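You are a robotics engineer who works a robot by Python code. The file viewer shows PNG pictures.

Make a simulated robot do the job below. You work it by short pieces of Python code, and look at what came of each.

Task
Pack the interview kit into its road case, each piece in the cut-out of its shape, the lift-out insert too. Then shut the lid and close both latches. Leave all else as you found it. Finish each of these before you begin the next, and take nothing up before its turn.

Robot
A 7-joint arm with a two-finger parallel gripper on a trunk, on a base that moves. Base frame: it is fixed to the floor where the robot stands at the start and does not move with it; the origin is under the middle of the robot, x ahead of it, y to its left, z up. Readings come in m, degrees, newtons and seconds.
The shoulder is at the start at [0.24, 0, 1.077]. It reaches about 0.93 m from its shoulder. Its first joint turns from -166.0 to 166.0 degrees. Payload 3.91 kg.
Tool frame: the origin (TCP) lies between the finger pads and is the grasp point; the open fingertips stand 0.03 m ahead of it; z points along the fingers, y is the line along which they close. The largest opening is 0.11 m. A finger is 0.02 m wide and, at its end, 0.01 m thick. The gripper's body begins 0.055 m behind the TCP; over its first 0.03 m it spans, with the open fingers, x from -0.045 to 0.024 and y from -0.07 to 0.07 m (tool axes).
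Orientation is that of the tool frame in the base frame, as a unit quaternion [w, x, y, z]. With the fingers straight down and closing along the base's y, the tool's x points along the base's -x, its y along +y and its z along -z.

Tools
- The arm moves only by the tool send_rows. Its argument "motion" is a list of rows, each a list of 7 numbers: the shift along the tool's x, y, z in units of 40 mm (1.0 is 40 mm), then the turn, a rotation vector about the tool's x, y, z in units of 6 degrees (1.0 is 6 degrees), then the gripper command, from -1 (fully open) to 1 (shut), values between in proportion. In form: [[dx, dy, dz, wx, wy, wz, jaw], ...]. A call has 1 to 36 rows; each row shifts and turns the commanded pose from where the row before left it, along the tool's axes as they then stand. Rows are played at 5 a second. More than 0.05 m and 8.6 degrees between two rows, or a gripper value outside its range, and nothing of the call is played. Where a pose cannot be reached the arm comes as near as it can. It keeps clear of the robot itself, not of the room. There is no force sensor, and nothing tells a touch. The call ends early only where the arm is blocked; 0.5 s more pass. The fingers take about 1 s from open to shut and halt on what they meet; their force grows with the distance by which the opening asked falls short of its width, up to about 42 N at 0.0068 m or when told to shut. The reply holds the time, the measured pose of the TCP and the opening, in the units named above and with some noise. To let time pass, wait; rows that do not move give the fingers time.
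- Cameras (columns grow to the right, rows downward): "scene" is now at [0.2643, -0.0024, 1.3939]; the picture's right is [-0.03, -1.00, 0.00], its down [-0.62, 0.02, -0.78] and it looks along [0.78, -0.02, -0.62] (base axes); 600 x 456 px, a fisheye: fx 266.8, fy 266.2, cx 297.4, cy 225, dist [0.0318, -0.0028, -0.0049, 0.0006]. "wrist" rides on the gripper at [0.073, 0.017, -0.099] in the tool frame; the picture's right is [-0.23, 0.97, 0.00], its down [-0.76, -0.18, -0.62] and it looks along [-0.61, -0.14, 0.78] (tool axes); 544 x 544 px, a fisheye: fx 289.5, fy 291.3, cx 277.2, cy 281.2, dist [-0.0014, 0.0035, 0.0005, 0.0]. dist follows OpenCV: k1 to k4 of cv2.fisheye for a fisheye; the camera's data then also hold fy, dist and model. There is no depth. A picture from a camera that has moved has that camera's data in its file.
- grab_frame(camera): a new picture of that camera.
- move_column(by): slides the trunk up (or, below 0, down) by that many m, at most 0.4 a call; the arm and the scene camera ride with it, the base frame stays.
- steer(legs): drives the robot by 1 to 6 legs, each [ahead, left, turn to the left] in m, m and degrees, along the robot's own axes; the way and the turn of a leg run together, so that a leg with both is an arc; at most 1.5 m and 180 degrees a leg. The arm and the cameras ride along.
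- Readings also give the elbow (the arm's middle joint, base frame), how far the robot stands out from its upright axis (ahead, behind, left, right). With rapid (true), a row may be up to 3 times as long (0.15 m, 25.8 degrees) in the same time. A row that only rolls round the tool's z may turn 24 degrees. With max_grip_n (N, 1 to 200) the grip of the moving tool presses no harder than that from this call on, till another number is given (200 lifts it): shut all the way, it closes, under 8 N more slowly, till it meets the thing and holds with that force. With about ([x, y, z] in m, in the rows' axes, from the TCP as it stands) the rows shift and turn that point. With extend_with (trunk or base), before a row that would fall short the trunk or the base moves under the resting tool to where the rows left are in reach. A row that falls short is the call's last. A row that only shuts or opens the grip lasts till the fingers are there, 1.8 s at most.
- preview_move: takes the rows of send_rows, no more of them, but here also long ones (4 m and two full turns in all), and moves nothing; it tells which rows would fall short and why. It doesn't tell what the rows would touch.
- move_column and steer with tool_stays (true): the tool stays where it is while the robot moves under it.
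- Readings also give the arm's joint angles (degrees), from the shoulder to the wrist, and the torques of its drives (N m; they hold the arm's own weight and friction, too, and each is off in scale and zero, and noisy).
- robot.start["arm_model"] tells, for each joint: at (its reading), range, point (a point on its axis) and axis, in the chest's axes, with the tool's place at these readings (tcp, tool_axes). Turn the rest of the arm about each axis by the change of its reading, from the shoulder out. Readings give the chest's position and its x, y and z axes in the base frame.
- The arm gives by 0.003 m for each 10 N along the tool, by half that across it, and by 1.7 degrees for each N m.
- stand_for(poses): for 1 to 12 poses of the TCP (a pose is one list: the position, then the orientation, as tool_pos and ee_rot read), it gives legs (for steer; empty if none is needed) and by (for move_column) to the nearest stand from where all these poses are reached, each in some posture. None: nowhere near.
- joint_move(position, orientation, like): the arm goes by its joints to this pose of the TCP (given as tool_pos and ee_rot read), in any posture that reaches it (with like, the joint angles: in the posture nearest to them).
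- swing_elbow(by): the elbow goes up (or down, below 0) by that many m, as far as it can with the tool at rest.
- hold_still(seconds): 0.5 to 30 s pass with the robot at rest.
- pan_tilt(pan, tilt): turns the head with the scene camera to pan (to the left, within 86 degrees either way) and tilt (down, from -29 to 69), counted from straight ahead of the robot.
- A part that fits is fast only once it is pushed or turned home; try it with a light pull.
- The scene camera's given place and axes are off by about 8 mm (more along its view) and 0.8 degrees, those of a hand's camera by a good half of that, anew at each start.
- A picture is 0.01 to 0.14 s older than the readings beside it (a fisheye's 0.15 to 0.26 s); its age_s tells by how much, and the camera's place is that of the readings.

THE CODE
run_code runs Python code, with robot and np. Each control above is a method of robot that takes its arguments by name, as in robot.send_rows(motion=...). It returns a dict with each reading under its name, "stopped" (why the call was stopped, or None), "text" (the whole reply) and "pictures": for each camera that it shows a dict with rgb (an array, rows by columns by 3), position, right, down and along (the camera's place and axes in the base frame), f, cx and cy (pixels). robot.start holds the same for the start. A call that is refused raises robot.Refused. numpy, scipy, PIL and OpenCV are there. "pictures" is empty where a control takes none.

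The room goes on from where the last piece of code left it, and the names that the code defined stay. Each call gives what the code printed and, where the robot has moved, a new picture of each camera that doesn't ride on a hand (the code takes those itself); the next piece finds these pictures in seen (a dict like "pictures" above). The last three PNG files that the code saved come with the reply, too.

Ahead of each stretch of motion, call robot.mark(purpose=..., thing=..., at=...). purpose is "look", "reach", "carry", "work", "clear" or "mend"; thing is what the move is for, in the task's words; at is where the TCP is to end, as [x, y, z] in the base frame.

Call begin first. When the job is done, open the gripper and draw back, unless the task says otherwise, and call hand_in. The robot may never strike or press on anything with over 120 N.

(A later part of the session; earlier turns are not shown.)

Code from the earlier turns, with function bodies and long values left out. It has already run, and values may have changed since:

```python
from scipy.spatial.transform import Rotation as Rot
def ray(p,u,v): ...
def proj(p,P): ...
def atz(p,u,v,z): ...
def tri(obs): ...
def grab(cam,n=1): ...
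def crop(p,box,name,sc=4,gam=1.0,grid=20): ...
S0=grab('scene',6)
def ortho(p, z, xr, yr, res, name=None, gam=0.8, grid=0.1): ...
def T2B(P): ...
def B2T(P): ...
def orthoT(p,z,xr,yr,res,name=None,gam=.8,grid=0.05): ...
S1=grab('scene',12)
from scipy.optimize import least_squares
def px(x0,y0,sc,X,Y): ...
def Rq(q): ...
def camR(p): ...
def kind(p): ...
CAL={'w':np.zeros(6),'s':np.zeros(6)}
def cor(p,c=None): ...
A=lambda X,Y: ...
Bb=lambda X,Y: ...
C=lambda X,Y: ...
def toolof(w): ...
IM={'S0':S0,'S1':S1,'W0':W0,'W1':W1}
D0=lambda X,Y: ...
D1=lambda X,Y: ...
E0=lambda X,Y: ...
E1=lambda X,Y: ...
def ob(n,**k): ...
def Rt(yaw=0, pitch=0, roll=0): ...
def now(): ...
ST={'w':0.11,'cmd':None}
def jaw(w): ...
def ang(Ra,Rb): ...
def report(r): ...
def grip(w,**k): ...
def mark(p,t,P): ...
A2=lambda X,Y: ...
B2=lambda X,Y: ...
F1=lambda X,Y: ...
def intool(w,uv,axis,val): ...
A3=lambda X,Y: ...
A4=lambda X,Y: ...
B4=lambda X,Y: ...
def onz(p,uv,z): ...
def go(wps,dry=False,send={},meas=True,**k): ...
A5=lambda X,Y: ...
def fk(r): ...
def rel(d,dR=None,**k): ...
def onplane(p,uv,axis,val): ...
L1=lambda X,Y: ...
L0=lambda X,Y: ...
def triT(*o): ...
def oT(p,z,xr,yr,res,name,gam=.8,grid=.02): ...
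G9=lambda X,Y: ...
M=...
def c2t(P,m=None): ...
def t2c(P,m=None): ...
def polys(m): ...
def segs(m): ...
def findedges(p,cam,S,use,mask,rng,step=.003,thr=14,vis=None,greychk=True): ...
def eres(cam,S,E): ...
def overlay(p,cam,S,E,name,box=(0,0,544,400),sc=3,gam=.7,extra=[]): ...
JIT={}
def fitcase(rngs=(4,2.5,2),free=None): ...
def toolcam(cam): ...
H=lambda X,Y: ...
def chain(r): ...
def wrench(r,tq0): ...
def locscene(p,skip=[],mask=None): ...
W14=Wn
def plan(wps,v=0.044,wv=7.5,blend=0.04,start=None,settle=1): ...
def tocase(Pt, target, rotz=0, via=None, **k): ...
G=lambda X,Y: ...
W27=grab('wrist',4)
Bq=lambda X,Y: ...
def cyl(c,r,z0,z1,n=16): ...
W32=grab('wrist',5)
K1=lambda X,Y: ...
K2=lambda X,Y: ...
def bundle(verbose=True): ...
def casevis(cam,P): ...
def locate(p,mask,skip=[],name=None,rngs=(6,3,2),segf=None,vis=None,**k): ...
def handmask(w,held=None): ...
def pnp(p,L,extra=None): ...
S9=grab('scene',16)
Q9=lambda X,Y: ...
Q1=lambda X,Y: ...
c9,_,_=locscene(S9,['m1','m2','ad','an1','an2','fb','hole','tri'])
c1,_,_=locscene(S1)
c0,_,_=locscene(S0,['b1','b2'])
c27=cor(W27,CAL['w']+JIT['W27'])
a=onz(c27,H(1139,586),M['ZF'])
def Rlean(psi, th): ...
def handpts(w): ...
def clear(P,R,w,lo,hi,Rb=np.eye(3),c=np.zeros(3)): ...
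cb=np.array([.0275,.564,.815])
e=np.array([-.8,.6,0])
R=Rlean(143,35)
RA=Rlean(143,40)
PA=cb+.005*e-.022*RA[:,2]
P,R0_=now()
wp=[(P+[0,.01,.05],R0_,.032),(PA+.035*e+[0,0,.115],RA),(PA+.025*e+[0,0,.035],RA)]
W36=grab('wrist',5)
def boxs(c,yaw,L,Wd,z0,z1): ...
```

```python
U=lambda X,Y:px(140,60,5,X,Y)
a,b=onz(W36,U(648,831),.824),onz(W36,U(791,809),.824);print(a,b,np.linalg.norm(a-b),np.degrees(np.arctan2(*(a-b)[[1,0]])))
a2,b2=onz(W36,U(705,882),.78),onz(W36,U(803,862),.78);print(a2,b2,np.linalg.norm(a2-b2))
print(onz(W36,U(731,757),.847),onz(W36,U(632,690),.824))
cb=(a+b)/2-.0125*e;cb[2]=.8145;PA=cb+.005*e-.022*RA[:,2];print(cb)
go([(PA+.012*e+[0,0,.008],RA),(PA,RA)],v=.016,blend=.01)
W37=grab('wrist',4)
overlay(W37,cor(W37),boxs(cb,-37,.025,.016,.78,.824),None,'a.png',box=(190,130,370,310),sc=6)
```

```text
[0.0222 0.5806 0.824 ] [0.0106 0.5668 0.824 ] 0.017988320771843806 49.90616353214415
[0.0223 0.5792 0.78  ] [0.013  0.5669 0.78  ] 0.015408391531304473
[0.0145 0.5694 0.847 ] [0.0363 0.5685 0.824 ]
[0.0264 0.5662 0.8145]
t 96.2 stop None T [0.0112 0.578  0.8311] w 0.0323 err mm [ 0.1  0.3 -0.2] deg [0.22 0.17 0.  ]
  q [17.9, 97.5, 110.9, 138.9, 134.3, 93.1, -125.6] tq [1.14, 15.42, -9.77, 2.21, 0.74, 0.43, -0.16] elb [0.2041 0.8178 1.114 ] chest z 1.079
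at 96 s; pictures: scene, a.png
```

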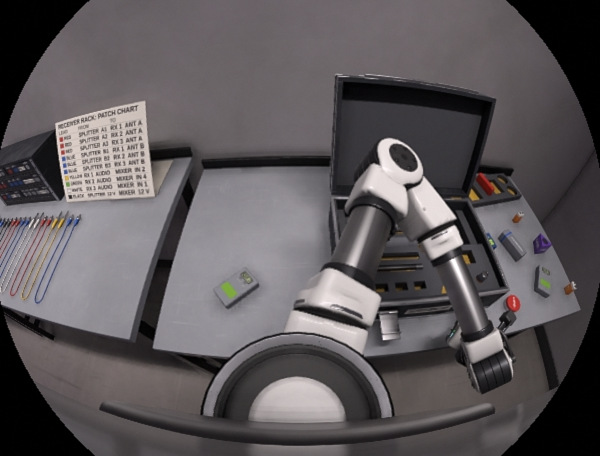

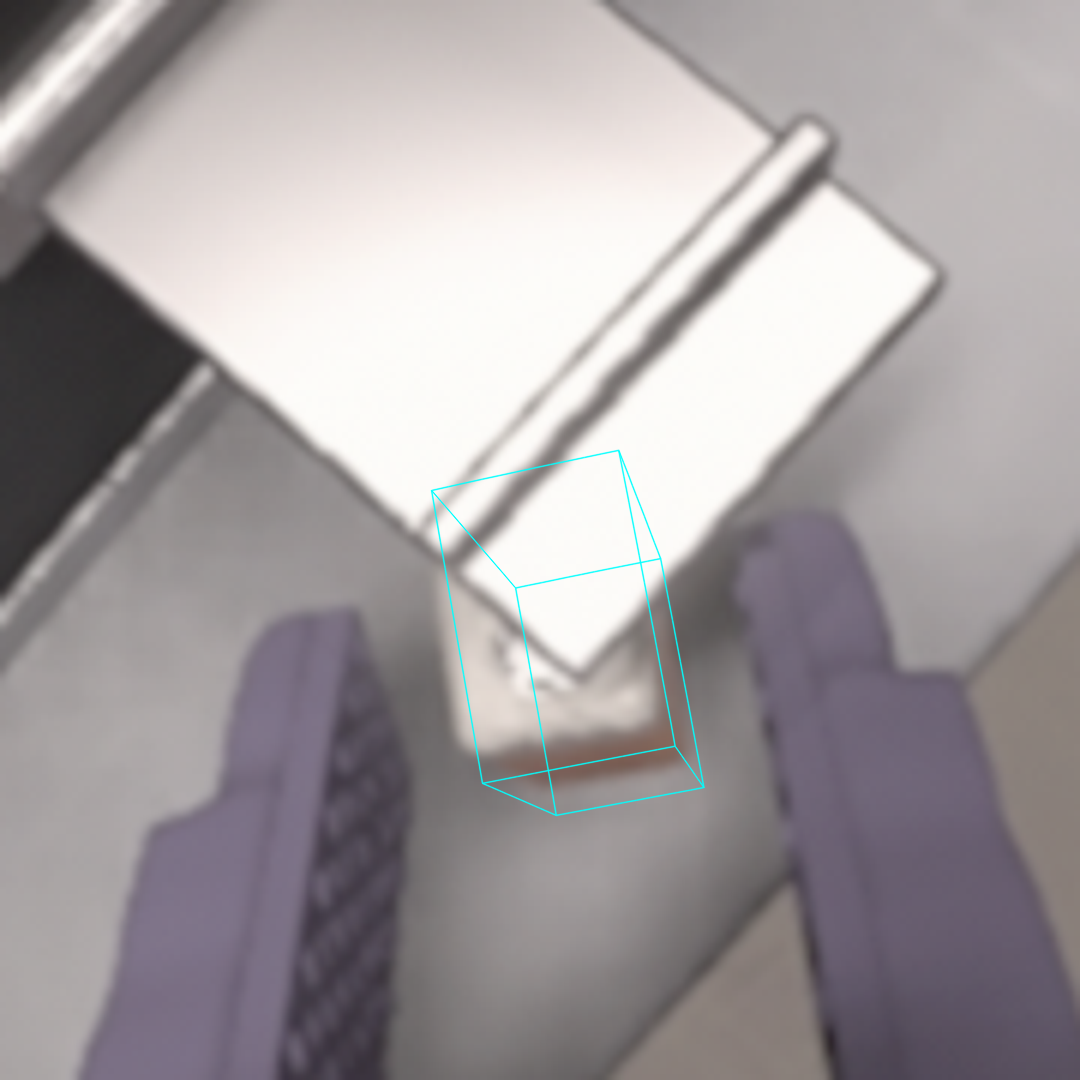

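```python
grip(0)
P,R=now();UPA=R.T@np.array([0,0,1.]);PGA,RGA=P,R
mark('carry','battery',[0.13,0.705,0.93])
go([(P+.008*e+[0,0,.004],R),(P+.035*e+[0,0,.008],R),(P+.04*e+[0,-.02,.13],R)],v=.03,blend=.012,settle=0)
r=robot.steer(legs=[[-0.07,0,0]]);ST['cmd']=None;report(r)
W38=grab('wrist',5);crop(W38,(220,160,350,290),'a.png',8,.9,10);
RP=Rot.from_euler('z',90.25-143,degrees=True).as_matrix()@RGA
go([([.128,.705,.965],RP),([.128,.705,.895],RP)],dry=True)
```

```text
t 97.8 stop None T [0.0113 0.578  0.831 ] w 0.0159 err mm [ 0.2  0.2 -0.3] deg [ 0.23  0.19 -0.01]
  q [17.9, 97.5, 110.9, 138.9, 134.4, 93.0, -125.6] tq [1.42, 15.67, -9.91, 2.01, 0.69, 0.59, -0.19] elb [0.2041 0.8178 1.114 ] chest z 1.079
t 99.9 stop None T [-0.0224  0.5805  0.9613] w 0.0158 err mm [-1.7 -1.5  0.2] deg [-0.16  0.1  -0.04]
  q [17.9, 104.5, 87.3, 141.8, 112.3, 102.0, -121.7] tq [1.42, 15.35, -10.01, -1.41, 0.71, 0.33, -0.16] elb [0.1945 0.8191 1.1712] chest z 1.0822
t 101.2 stop None T [-0.0932  0.5819  0.9604] w 0.0158 err mm None deg None
  q [17.9, 104.4, 87.4, 141.8, 112.3, 102.0, -121.8] tq [1.68, 14.69, -9.82, -1.3, 0.75, 0.64, -0.21] elb [0.1241 0.8175 1.1728] chest z 1.0805
12 would fall short: row 2, 3, 4, 5, 6, 7, 8, 9 (row 2: joint 4 at its end (1 is at the shoulder); short by 0.012 m and 3.0 degrees; another posture of the arm reaches the last pose; with extend_with the robot looks for a place from which the rows are in reach)
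at 101 s; pictures: scene, a.png
```

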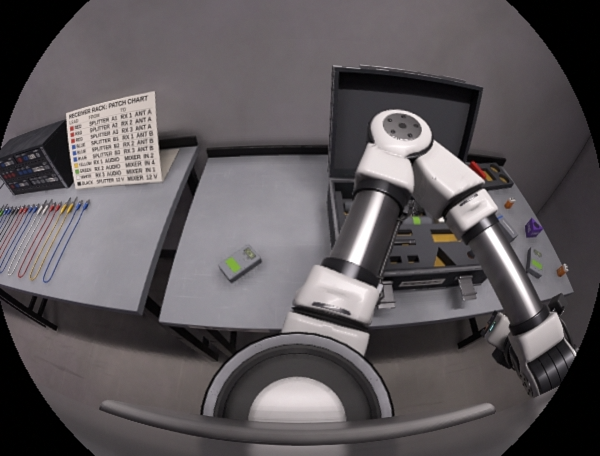

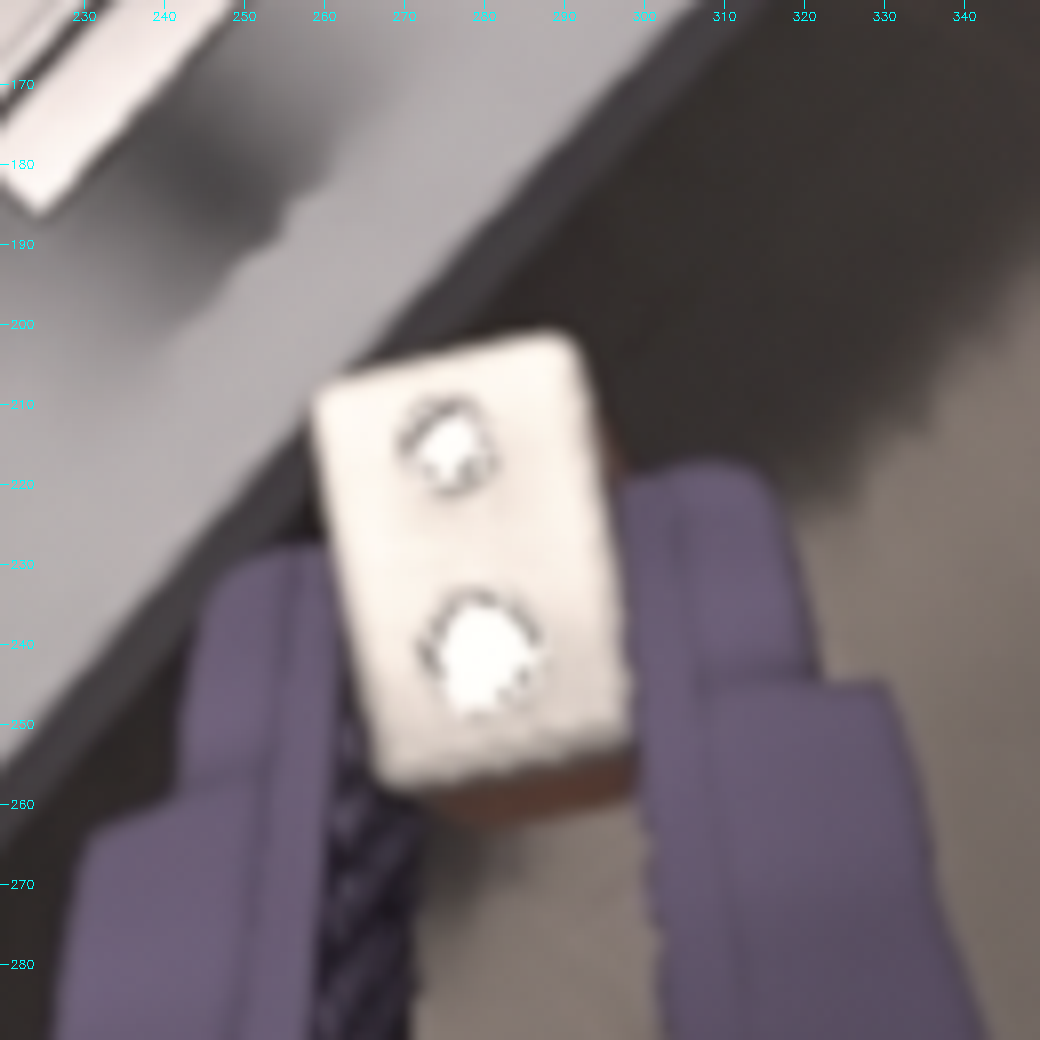

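```python
def inhand(w,uv,UP,h):
    P,R=toolof(w);c=cor(w);d=R.T@ray(c,*uv);o=R.T@(c['position']-P);return o+d*(h-o@UP)/(d@UP)
V=lambda X,Y:px(220,160,8,X,Y)
pts=np.array([inhand(W38,V(*XY),UPA,-.007) for XY in[(309,386),(574,325),(637,742),(383,793)]]);print(pts,np.linalg.norm(pts-np.roll(pts,1,0),axis=1))
bot=np.array([inhand(W38,V(*XY),UPA,-.051) for XY in[(470,828),(638,797)]]);print((bot-pts.mean(0))@RP.T,(pts-pts.mean(0))@RP.T)
GA=pts.mean(0);FOOT=GA-UPA*.044
slot=lambda i:np.array([M['ba'],M['bb']-(i-1)*M['bp'],M['ZF']])
tg=c2t(slot(4)+[0,0,.008])-RP@FOOT;print(tg)
wp=[([.07,.59,.965],Rot.from_euler('z',-25,degrees=True).as_matrix()@RGA),([.125,tg[1]-.02,.955],RP),(tg,RP)]
go(wp,dry=True)
mark('carry','battery',tg)
go(wp,blend=.03)
W39=grab('wrist',5);IM['W39']=W39
BTH=(-.035,.028,-.009,.009,.0,.06)
FULL=['ad','m1','m2','an1','an2','hole']
Pt,Rtt,cam=locate(W39,handmask(.016,BTH),FULL,'a.png');print('foot',t2c(Pt+Rtt@FOOT),slot(4))
```

```text
[[ 0.0215 -0.009   0.027 ]
 [ 0.0217  0.0081  0.0271]
 [ 0.0014  0.0071  0.0103]
 [ 0.0013 -0.0088  0.0102]] [0.0262 0.0171 0.0264 0.0159]
[[ 0.0092  0.0122 -0.044 ]
 [-0.0045  0.0122 -0.044 ]] [[ 0.0084 -0.013   0.    ]
 [-0.0087 -0.0133 -0.    ]
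 [-0.0078  0.0131 -0.    ]
 [ 0.0081  0.0132  0.    ]]
[0.1274 0.707  0.9245]
12 every row is in reach
t 103.7 stop None T [0.1272 0.7059 0.9225] w 0.0158 err mm [-0.1 -1.  -2. ] deg [-0.24  0.2  -0.3 ]
  q [-46.6, 90.7, 90.7, 134.1, 88.2, 49.1, 2.7] tq [1.35, 14.61, -11.34, 1.19, 0.18, -1.18, -0.2] elb [0.0798 1.1981 1.0855] chest z 1.0824
locate n 220 mad 0.23 jit [ -7.8   2.4 -10.7   0.1  46.   -4.9] tool(case) [0.128  0.7088 0.9336] rot [ 91.65   1.99 -39.56]
foot [0.1262 0.6882 0.8826] [0.1283 0.6866 0.8655]
at 104 s; pictures: scene, a.png
```

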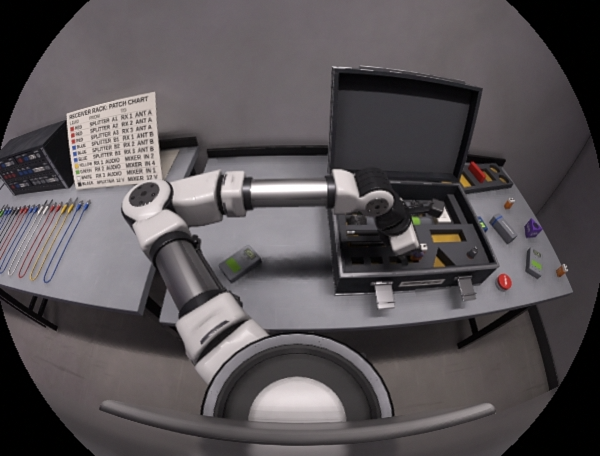

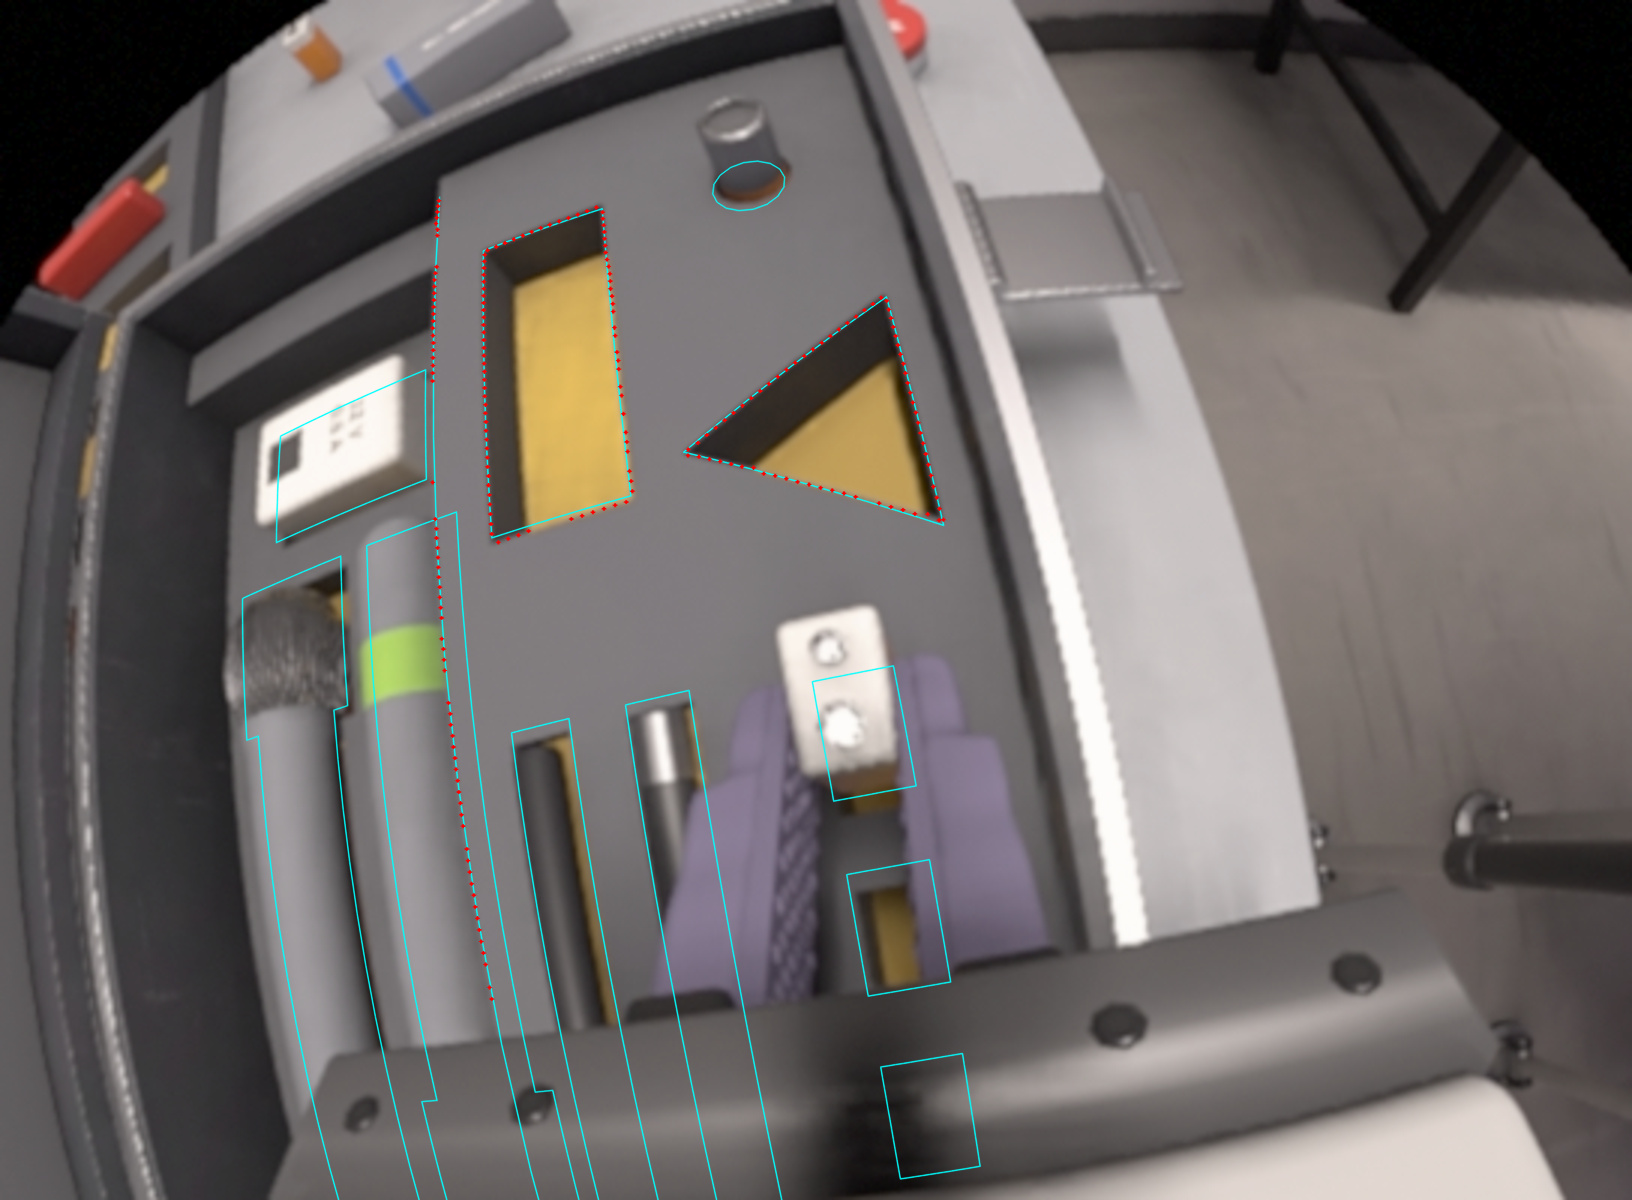

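```python
W39=grab('wrist',5);IM['W39']=W39
overlay(W39,cor(W39),segs(M)[0],None,'b.png',box=(130,30,380,350),sc=4)
Pt,Rtt,cam=locate(W39,handmask(.016,BTH),FULL+['fb'],'a.png',box=(130,30,380,350),sc=4);print('foot',t2c(Pt+Rtt@FOOT),slot(4))
```

```text
locate n 156 mad 0.36 jit [ -5.9  -0.3 -12.3 -13.2  34.   -0.3] tool(case) [0.1273 0.708  0.935 ] rot [ 91.01   1.46 -38.88]
foot [0.1262 0.688  0.8837] [0.1283 0.6866 0.8655]
at 104 s; pictures: b.png, a.png
```

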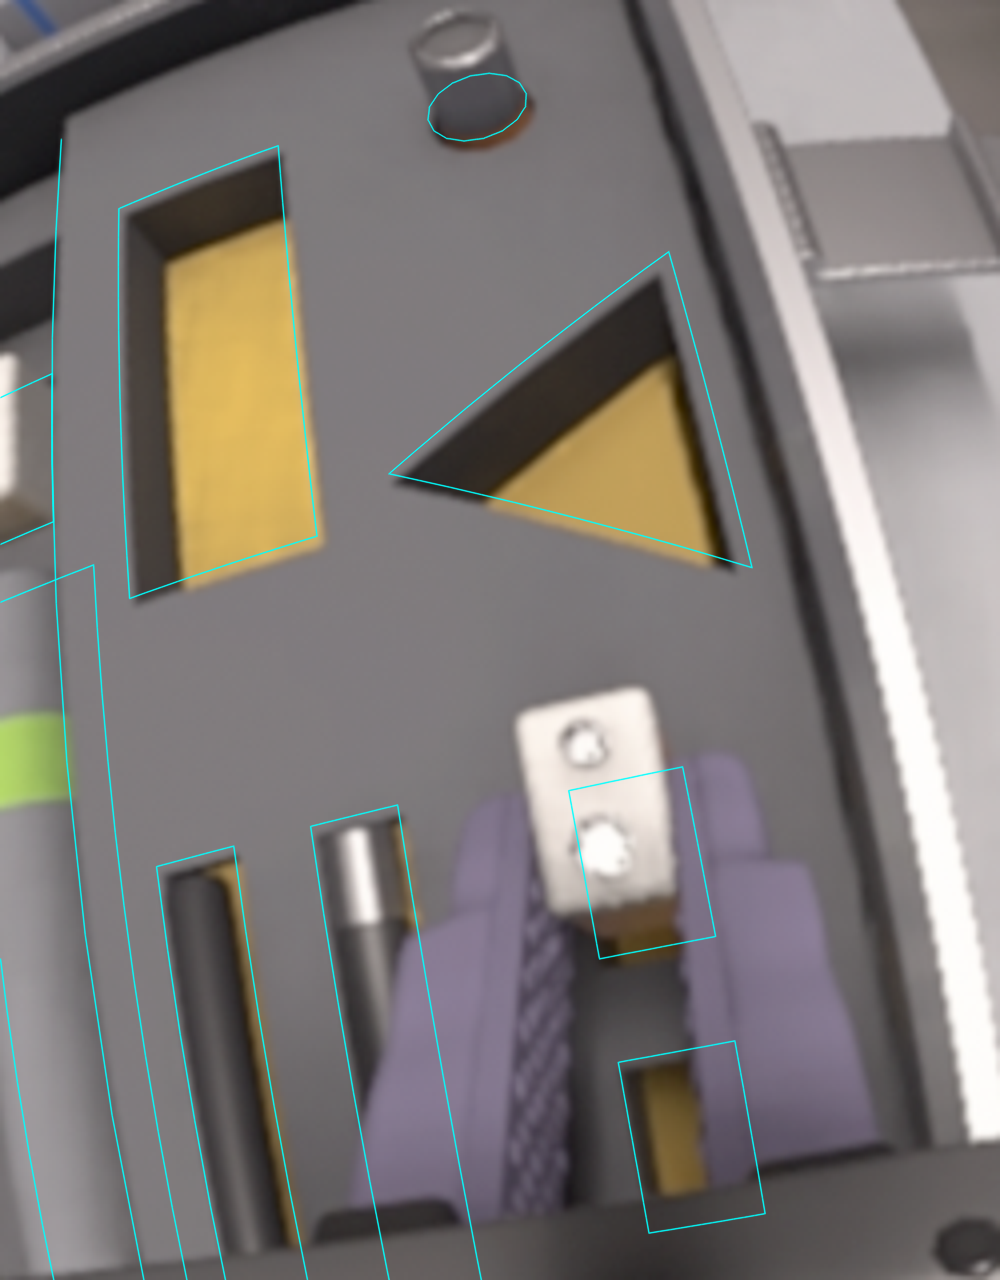

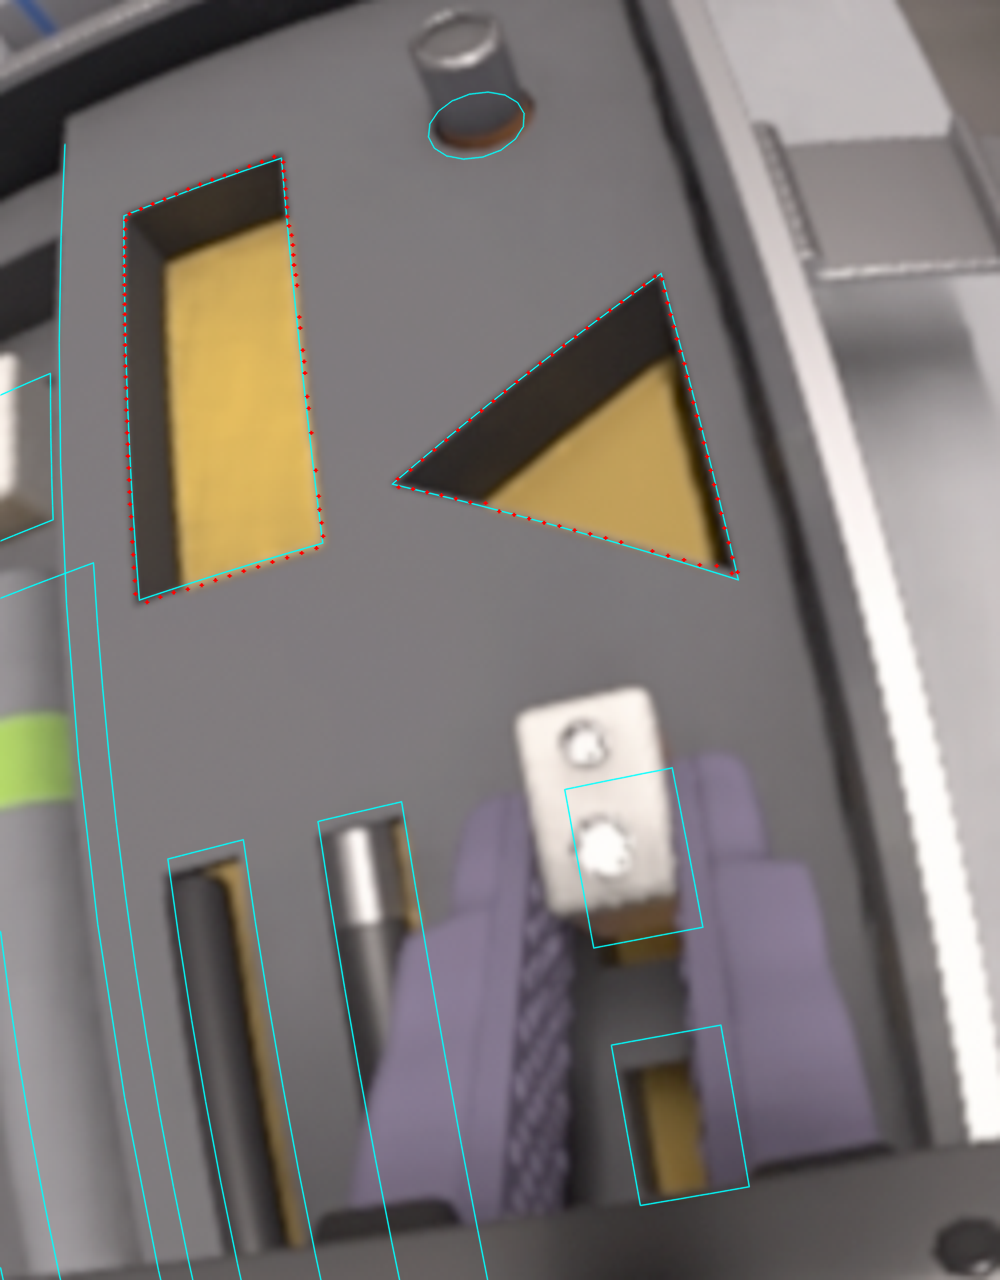

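```python
def rob(r,c=1.5): return np.sign(r)*c*np.sqrt(np.log1p((r/c)**2))
def locate(p,mask,skip=[],name=None,rngs=(6,3,2),segf=None,vis=None,pts=[],**k):
    S,N=(segf or (lambda:segs(M)))();j=np.zeros(6)
    for rng in rngs:
        E=findedges(p,cor(p,CAL['w']+j),S,[n not in skip for n in N],mask,rng,vis=vis or casevis)
        sg=.5*max(1,np.sqrt(len(E)/40))
        def f(j):
            c=cor(p,CAL['w']+j);return np.concatenate([rob(eres(c,S,E)/.6)*.6/sg,j/[.001,.001,.001,.0015,.0015,.0015]]+[(proj(c,P)-uv)/.4 for uv,P in pts])
        j=least_squares(f,j,x_scale=.001).x
    cam=cor(p,CAL['w']+j);r=eres(cam,S,E);P,R=toolcam(cam)
    print('locate n',len(E),'mad %.2f'%np.median(abs(r)),'jit',np.round(j*1e3,1),'tool(case)',t2c(P),'rot',np.round(np.degrees(Rot.from_matrix(R@Rt(M['yaw']).T).as_euler('zyx')),2))
    if name:overlay(p,cam,S,E,name,**k)
    return P,R,cam
Z=lambda X,Y:px(130,30,4,X,Y);CP=lambda a,b:T2B(c2t([a,b,M['ZF']]))
pts=[(Z(602,967),CP(M['ba']+M['baw'],slot(4)[1]+M['bbw'])),(Z(622,1072),CP(M['ba']+M['baw'],slot(3)[1]-M['bbw'])),(Z(165,874),CP(M['an2']+M['anw'],M['anb0'])),(Z(239,857),CP(M['an2']-M['anw'],M['anb0']))]
Pt,Rtt,cam=locate(W39,handmask(.016,BTH),FULL+['tri'],pts=pts);print('foot',t2c(Pt+Rtt@FOOT),slot(4))
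def fitpar(p,cam,ks,names,mask=None,rngs=(6,2)):
    for rng in rngs:
        S_,N_=segs(M);E_=findedges(p,cam,S_,[n in names for n in N_],mask,rng,step=.002,vis=casevis)
        x=least_squares(lambda x:np.concatenate([rob(eres(cam,segs({**M,**dict(zip(ks,x))})[0],E_)/.3),(x-[M[k] for k in ks])/.004]),[M[k] for k in ks],x_scale=.001).x
        M.update(zip(ks,x))
    print({k:round(float(M[k]),4) for k in ks})
fitpar(W39,cam,['tA','tB','t0','tw'],['tri'])
overlay(W39,cam,segs(M)[0],None,'a.png',box=(130,30,380,350),sc=4,extra=[boxs(Pt+Rtt@FOOT,90.25,.0255,.016,(Pt+Rtt@FOOT)[2],(Pt+Rtt@GA)[2])])
a=onz(cam,Z(661,275),M['ZF']);print(a,onplane(cam,Z(671,357),0,a[0]))
```

```text
locate n 153 mad 0.16 jit [-0.8 -1.5 -1.4  0.5 -0.5 -0.9] tool(case) [0.1278 0.7048 0.924 ] rot [ 89.81   0.1  -39.99]
foot [0.1282 0.6838 0.8731] [0.1283 0.6866 0.8655]
{'tA': 0.1609, 'tB': 0.6048, 't0': 0.1031, 'tw': 0.0336}
[0.1032 0.5713 0.8655] [0.1032 0.5567 0.8119]
at 104 s; pictures: a.png
```

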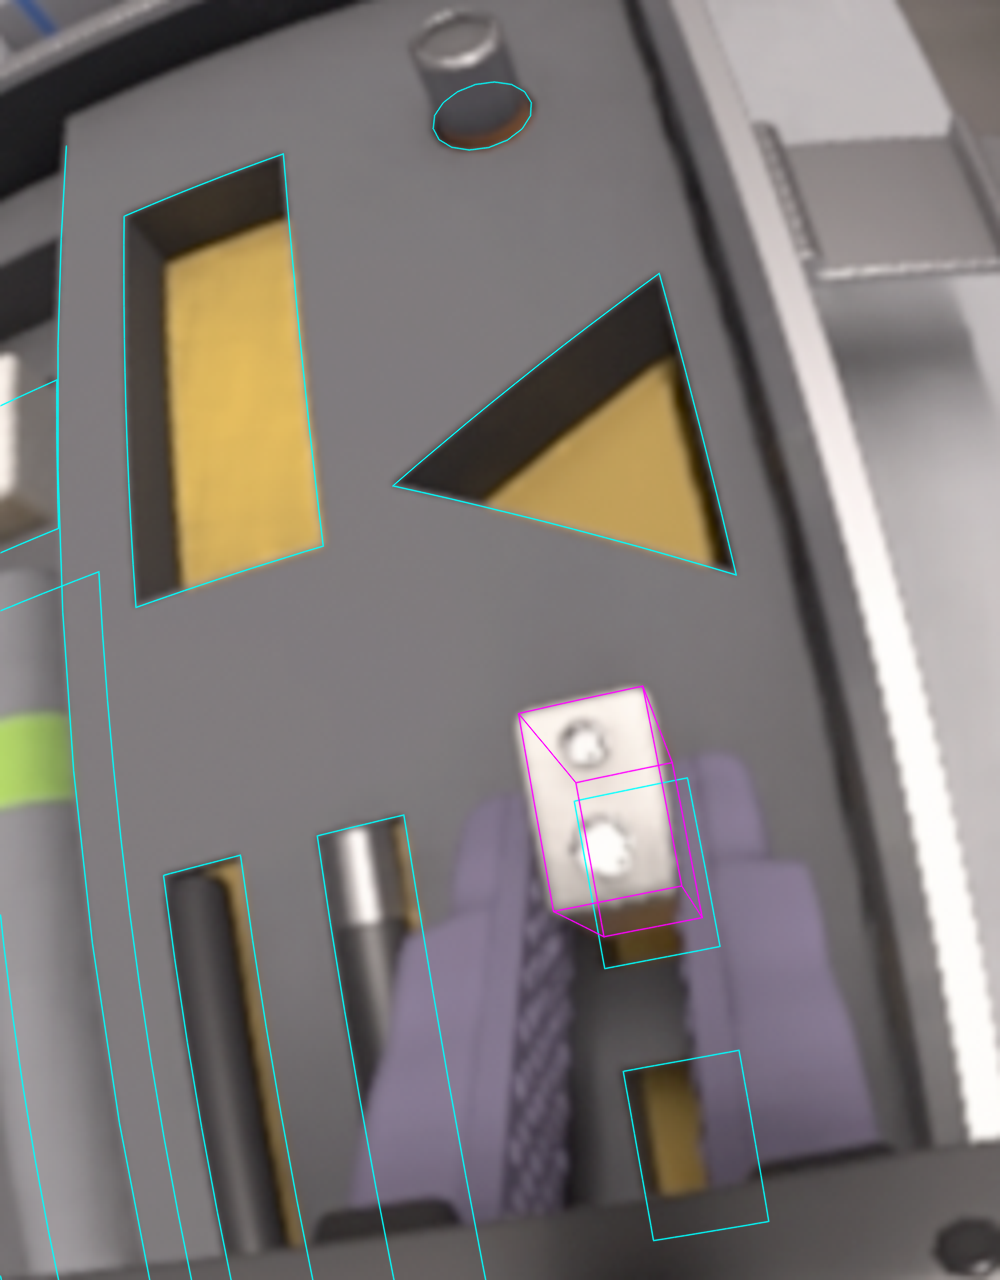

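```python
def aim(Pt,Rtt,foot,target,dz,**k):
    d=c2t(target)-(Pt+Rtt@foot);d[2]+=dz;print('move mm',np.round(d*1e3,1));return rel(d,**k)
aim(Pt,Rtt,FOOT,slot(4),.0025,dR=[0,0,.2],v=.008)
W40=grab('wrist',4)
Pt,Rtt,cam=locate(W40,handmask(.016,BTH),FULL,'a.png',box=(180,150,380,350),sc=5);ft=t2c(Pt+Rtt@FOOT);print('foot',ft,slot(4))
```

```text
move mm [ 0.   2.9 -5.2]
t 104.3 stop None T [0.128  0.7085 0.9196] w 0.0158 err mm [ 0.7 -0.4  2.3] deg [ 0.03 -0.17  0.4 ]
  q [-47.0, 90.6, 91.4, 134.4, 89.1, 48.8, 2.2] tq [2.07, 15.14, -11.38, 1.33, 0.15, -1.11, -0.15] elb [0.0749 1.1981 1.0848] chest z 1.0824
locate n 217 mad 0.15 jit [ 0.1 -0.6  0.9 -0.7  0.6  2.9] tool(case) [0.1281 0.7084 0.9187] rot [ 90.03  -0.25 -39.85]
foot [0.1288 0.6875 0.8678] [0.1283 0.6866 0.8655]
at 104 s; pictures: scene, a.png
```

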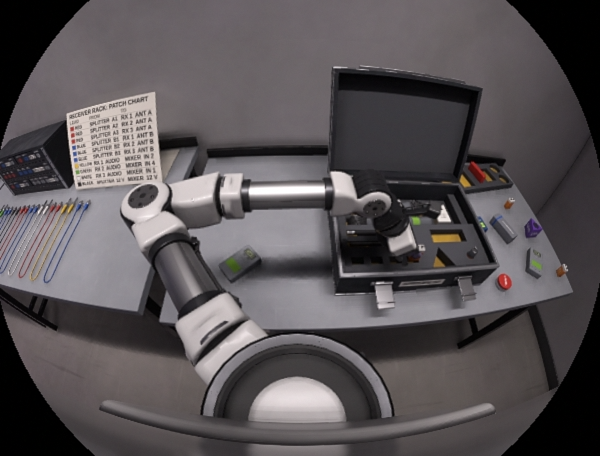

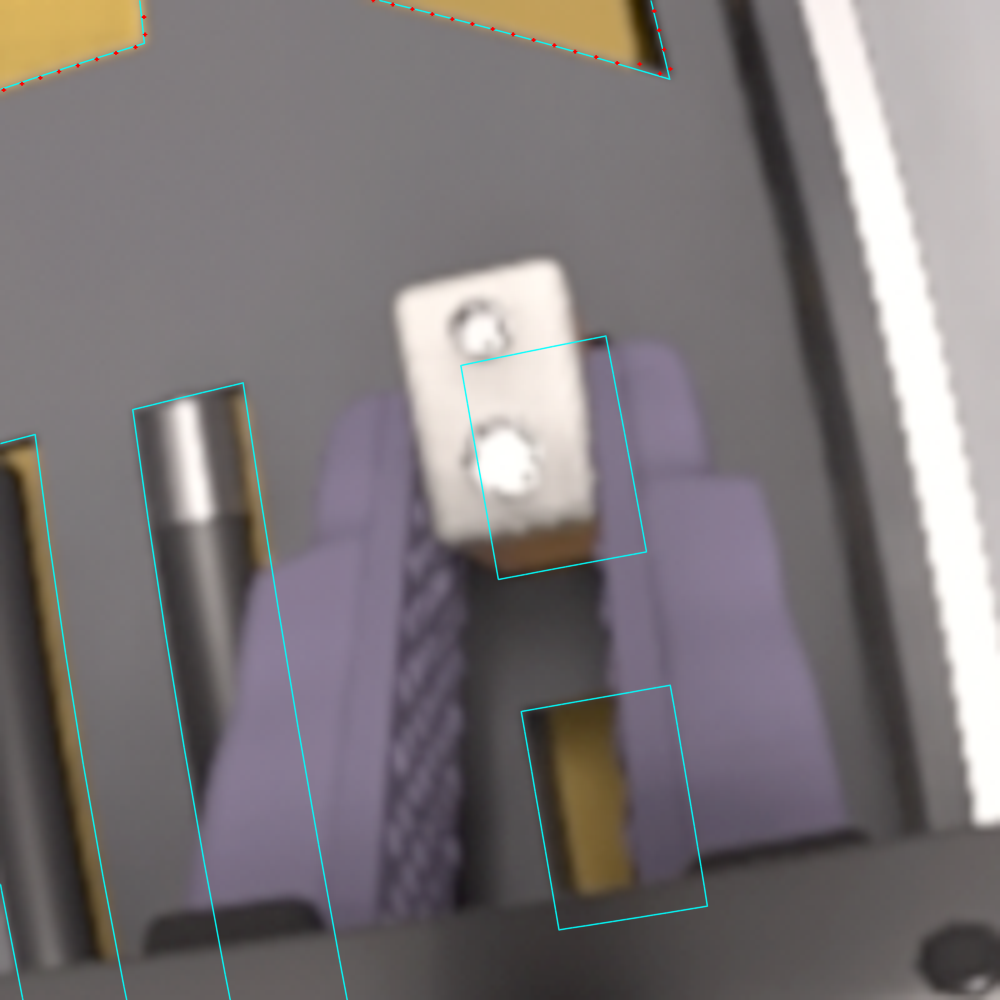

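```python
def sink(dxy,dz,v=.011):
    P,R=now();return go([(P+[dxy[0],dxy[1],-.0005],R),(P+[dxy[0],dxy[1],-dz],R)],v=v,blend=.001)
sink([-.0004,-.0008],.0215)
W41=grab('wrist',4)
Pt,Rtt,cam=locate(W41,handmask(.016,BTH),FULL,'a.png',box=(180,150,380,350),sc=4);ft=t2c(Pt+Rtt@FOOT);print('foot',ft,slot(4))
```

```text
t 105.4 stop None T [0.1257 0.7089 0.8966] w 0.0158 err mm [-1.9  1.3 -1.5] deg [-0.01  0.14 -0.04]
  q [-47.1, 89.1, 94.7, 134.3, 92.5, 47.4, 2.2] tq [1.41, 14.86, -11.21, 1.9, 0.19, -1.2, -0.21] elb [0.0764 1.1966 1.0743] chest z 1.0824
locate n 182 mad 0.16 jit [-1.8 -0.4 -0.6 -0.1 -0.3 -0. ] tool(case) [0.1275 0.7087 0.8974] rot [ 90.19  -0.25 -39.93]
foot [0.1282 0.6877 0.8465] [0.1283 0.6866 0.8655]
at 105 s; pictures: scene, a.png
```

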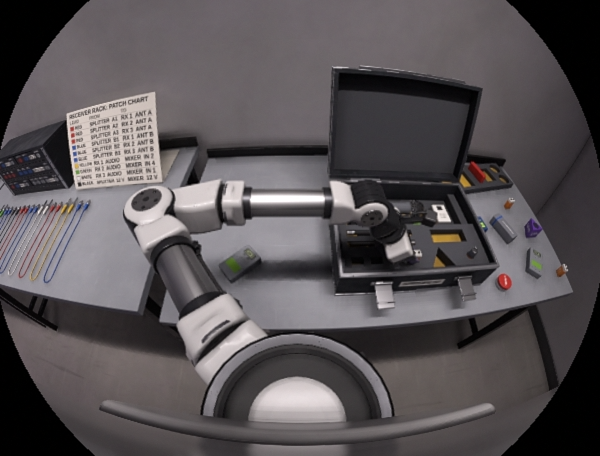

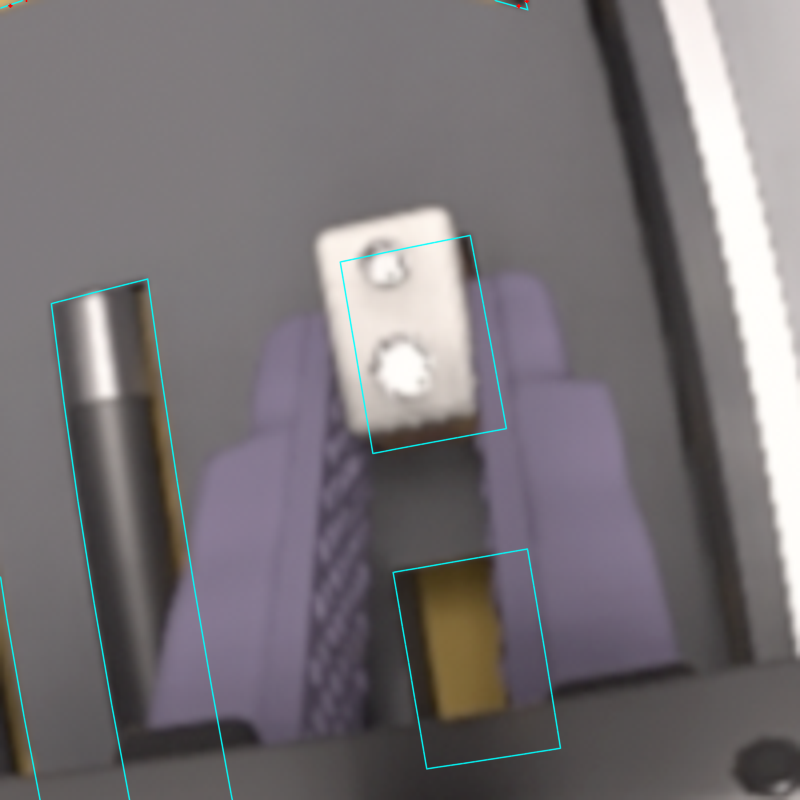

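```python
mark('clear','battery',[0.13,0.71,0.98])
grip(0.027)
W42=grab('wrist',3);crop(W42,(200,160,360,320),'a.png',4,.7)
print('leg',onz(W32,H(1330,428),0),onz(W32,H(1138,210),0),onz(W39,H(1400,308),0))
crop(W14,(0,380,130,544),'b.png',6,.7,10);
print(B2T([*ST['r']['robot x, y, heading'][:2],0]),ST['r']['robot x, y, heading'])
for n,XY in dict(a=(1360,398),b=(1632,310),c=(1225,300)).items():print(n,onz(W32,H(*XY),0))
```

```text
t 106.2 stop None T [0.1256 0.7089 0.8968] w 0.027 err mm [-2.   1.2 -1.3] deg [ 0.    0.13 -0.05]
  q [-47.1, 89.2, 94.7, 134.3, 92.5, 47.4, 2.2] tq [1.43, 14.62, -11.2, 1.66, 0.13, -1.1, -0.13] elb [0.0753 1.1963 1.0707] chest z 1.0824
leg [-0.7271  0.0339  0.    ] [-0.7315 -0.5289  0.    ] [-0.7275  0.0361  0.    ]
[-0.4379  0.9615  0.    ] [0.1527, 0.5553, 10.5]
a [-0.8221  0.0014  0.    ]
b [-1.7118 -0.0103  0.    ]
c [-0.7307 -0.2625  0.    ]
at 106 s; pictures: scene, a.png, b.png
```

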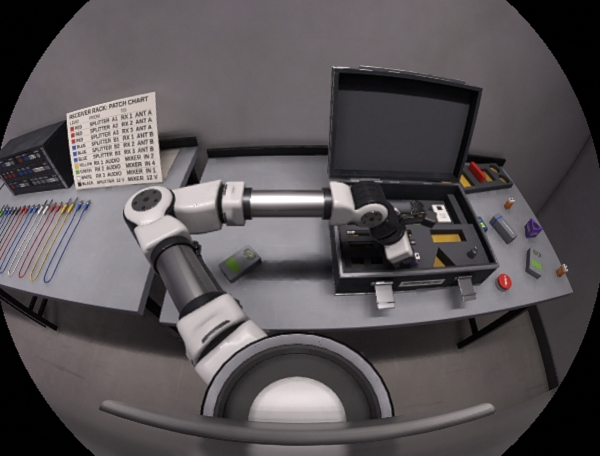

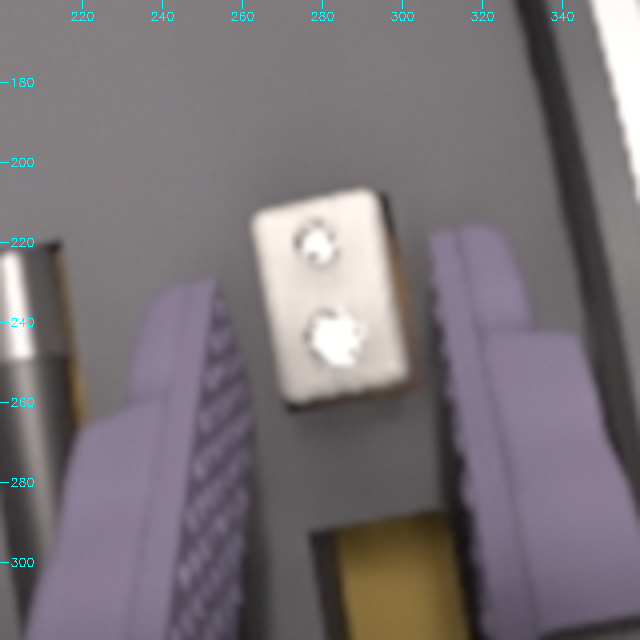

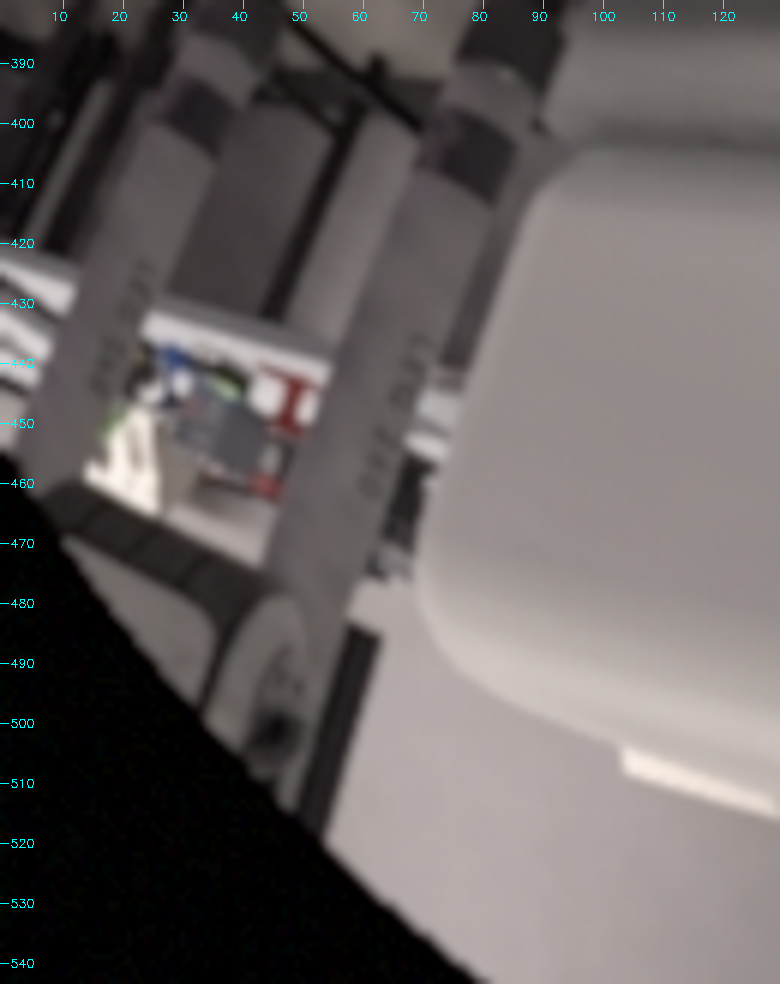

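```python
P,R=now()
go([(P+[0,.012,.04],R),([.11,.70,.97],Rt(60),.04)],blend=.02,settle=0)
mark('reach','battery at the right edge of the table',[0.18,0.07,0.97])
r=robot.steer(legs=[[0.075,-0.631,0]]);ST['cmd']=None;report(r);print(B2T([*r['robot x, y, heading'][:2],0]),r['robot x, y, heading'])
W43=grab('wrist',5);IM['W43']=W43;S10=grab('scene',10);IM['S10']=S10
crop(W43,(0,0,544,420),'a.png',3,.7);crop(S10,(150,120,450,340),'b.png',5,.7)
```

```text
t 108.7 stop None T [0.1119 0.7    0.9708] w 0.0397 err mm [1.9 0.  0.8] deg [ 0.15 -0.26  0.15]
  q [-23.0, 108.3, 84.6, 121.3, 71.8, 85.2, 21.2] tq [1.31, 15.91, -10.83, -2.03, 0.17, -0.19, -0.18] elb [0.1312 1.0606 1.1982] chest z 1.0802
t 114.3 stop None T [0.1818 0.0536 0.969 ] w 0.0397 err mm None deg None
  q [-23.2, 108.2, 84.7, 121.4, 71.9, 85.1, 21.2] tq [1.31, 15.81, -10.99, -2.04, 0.14, -0.18, -0.13] elb [0.2029 0.4134 1.197 ] chest z 1.0801
[-0.3692  0.3166  0.    ] [0.3432, -0.0647, 10.6]
at 114 s; pictures: scene, a.png, b.png
```

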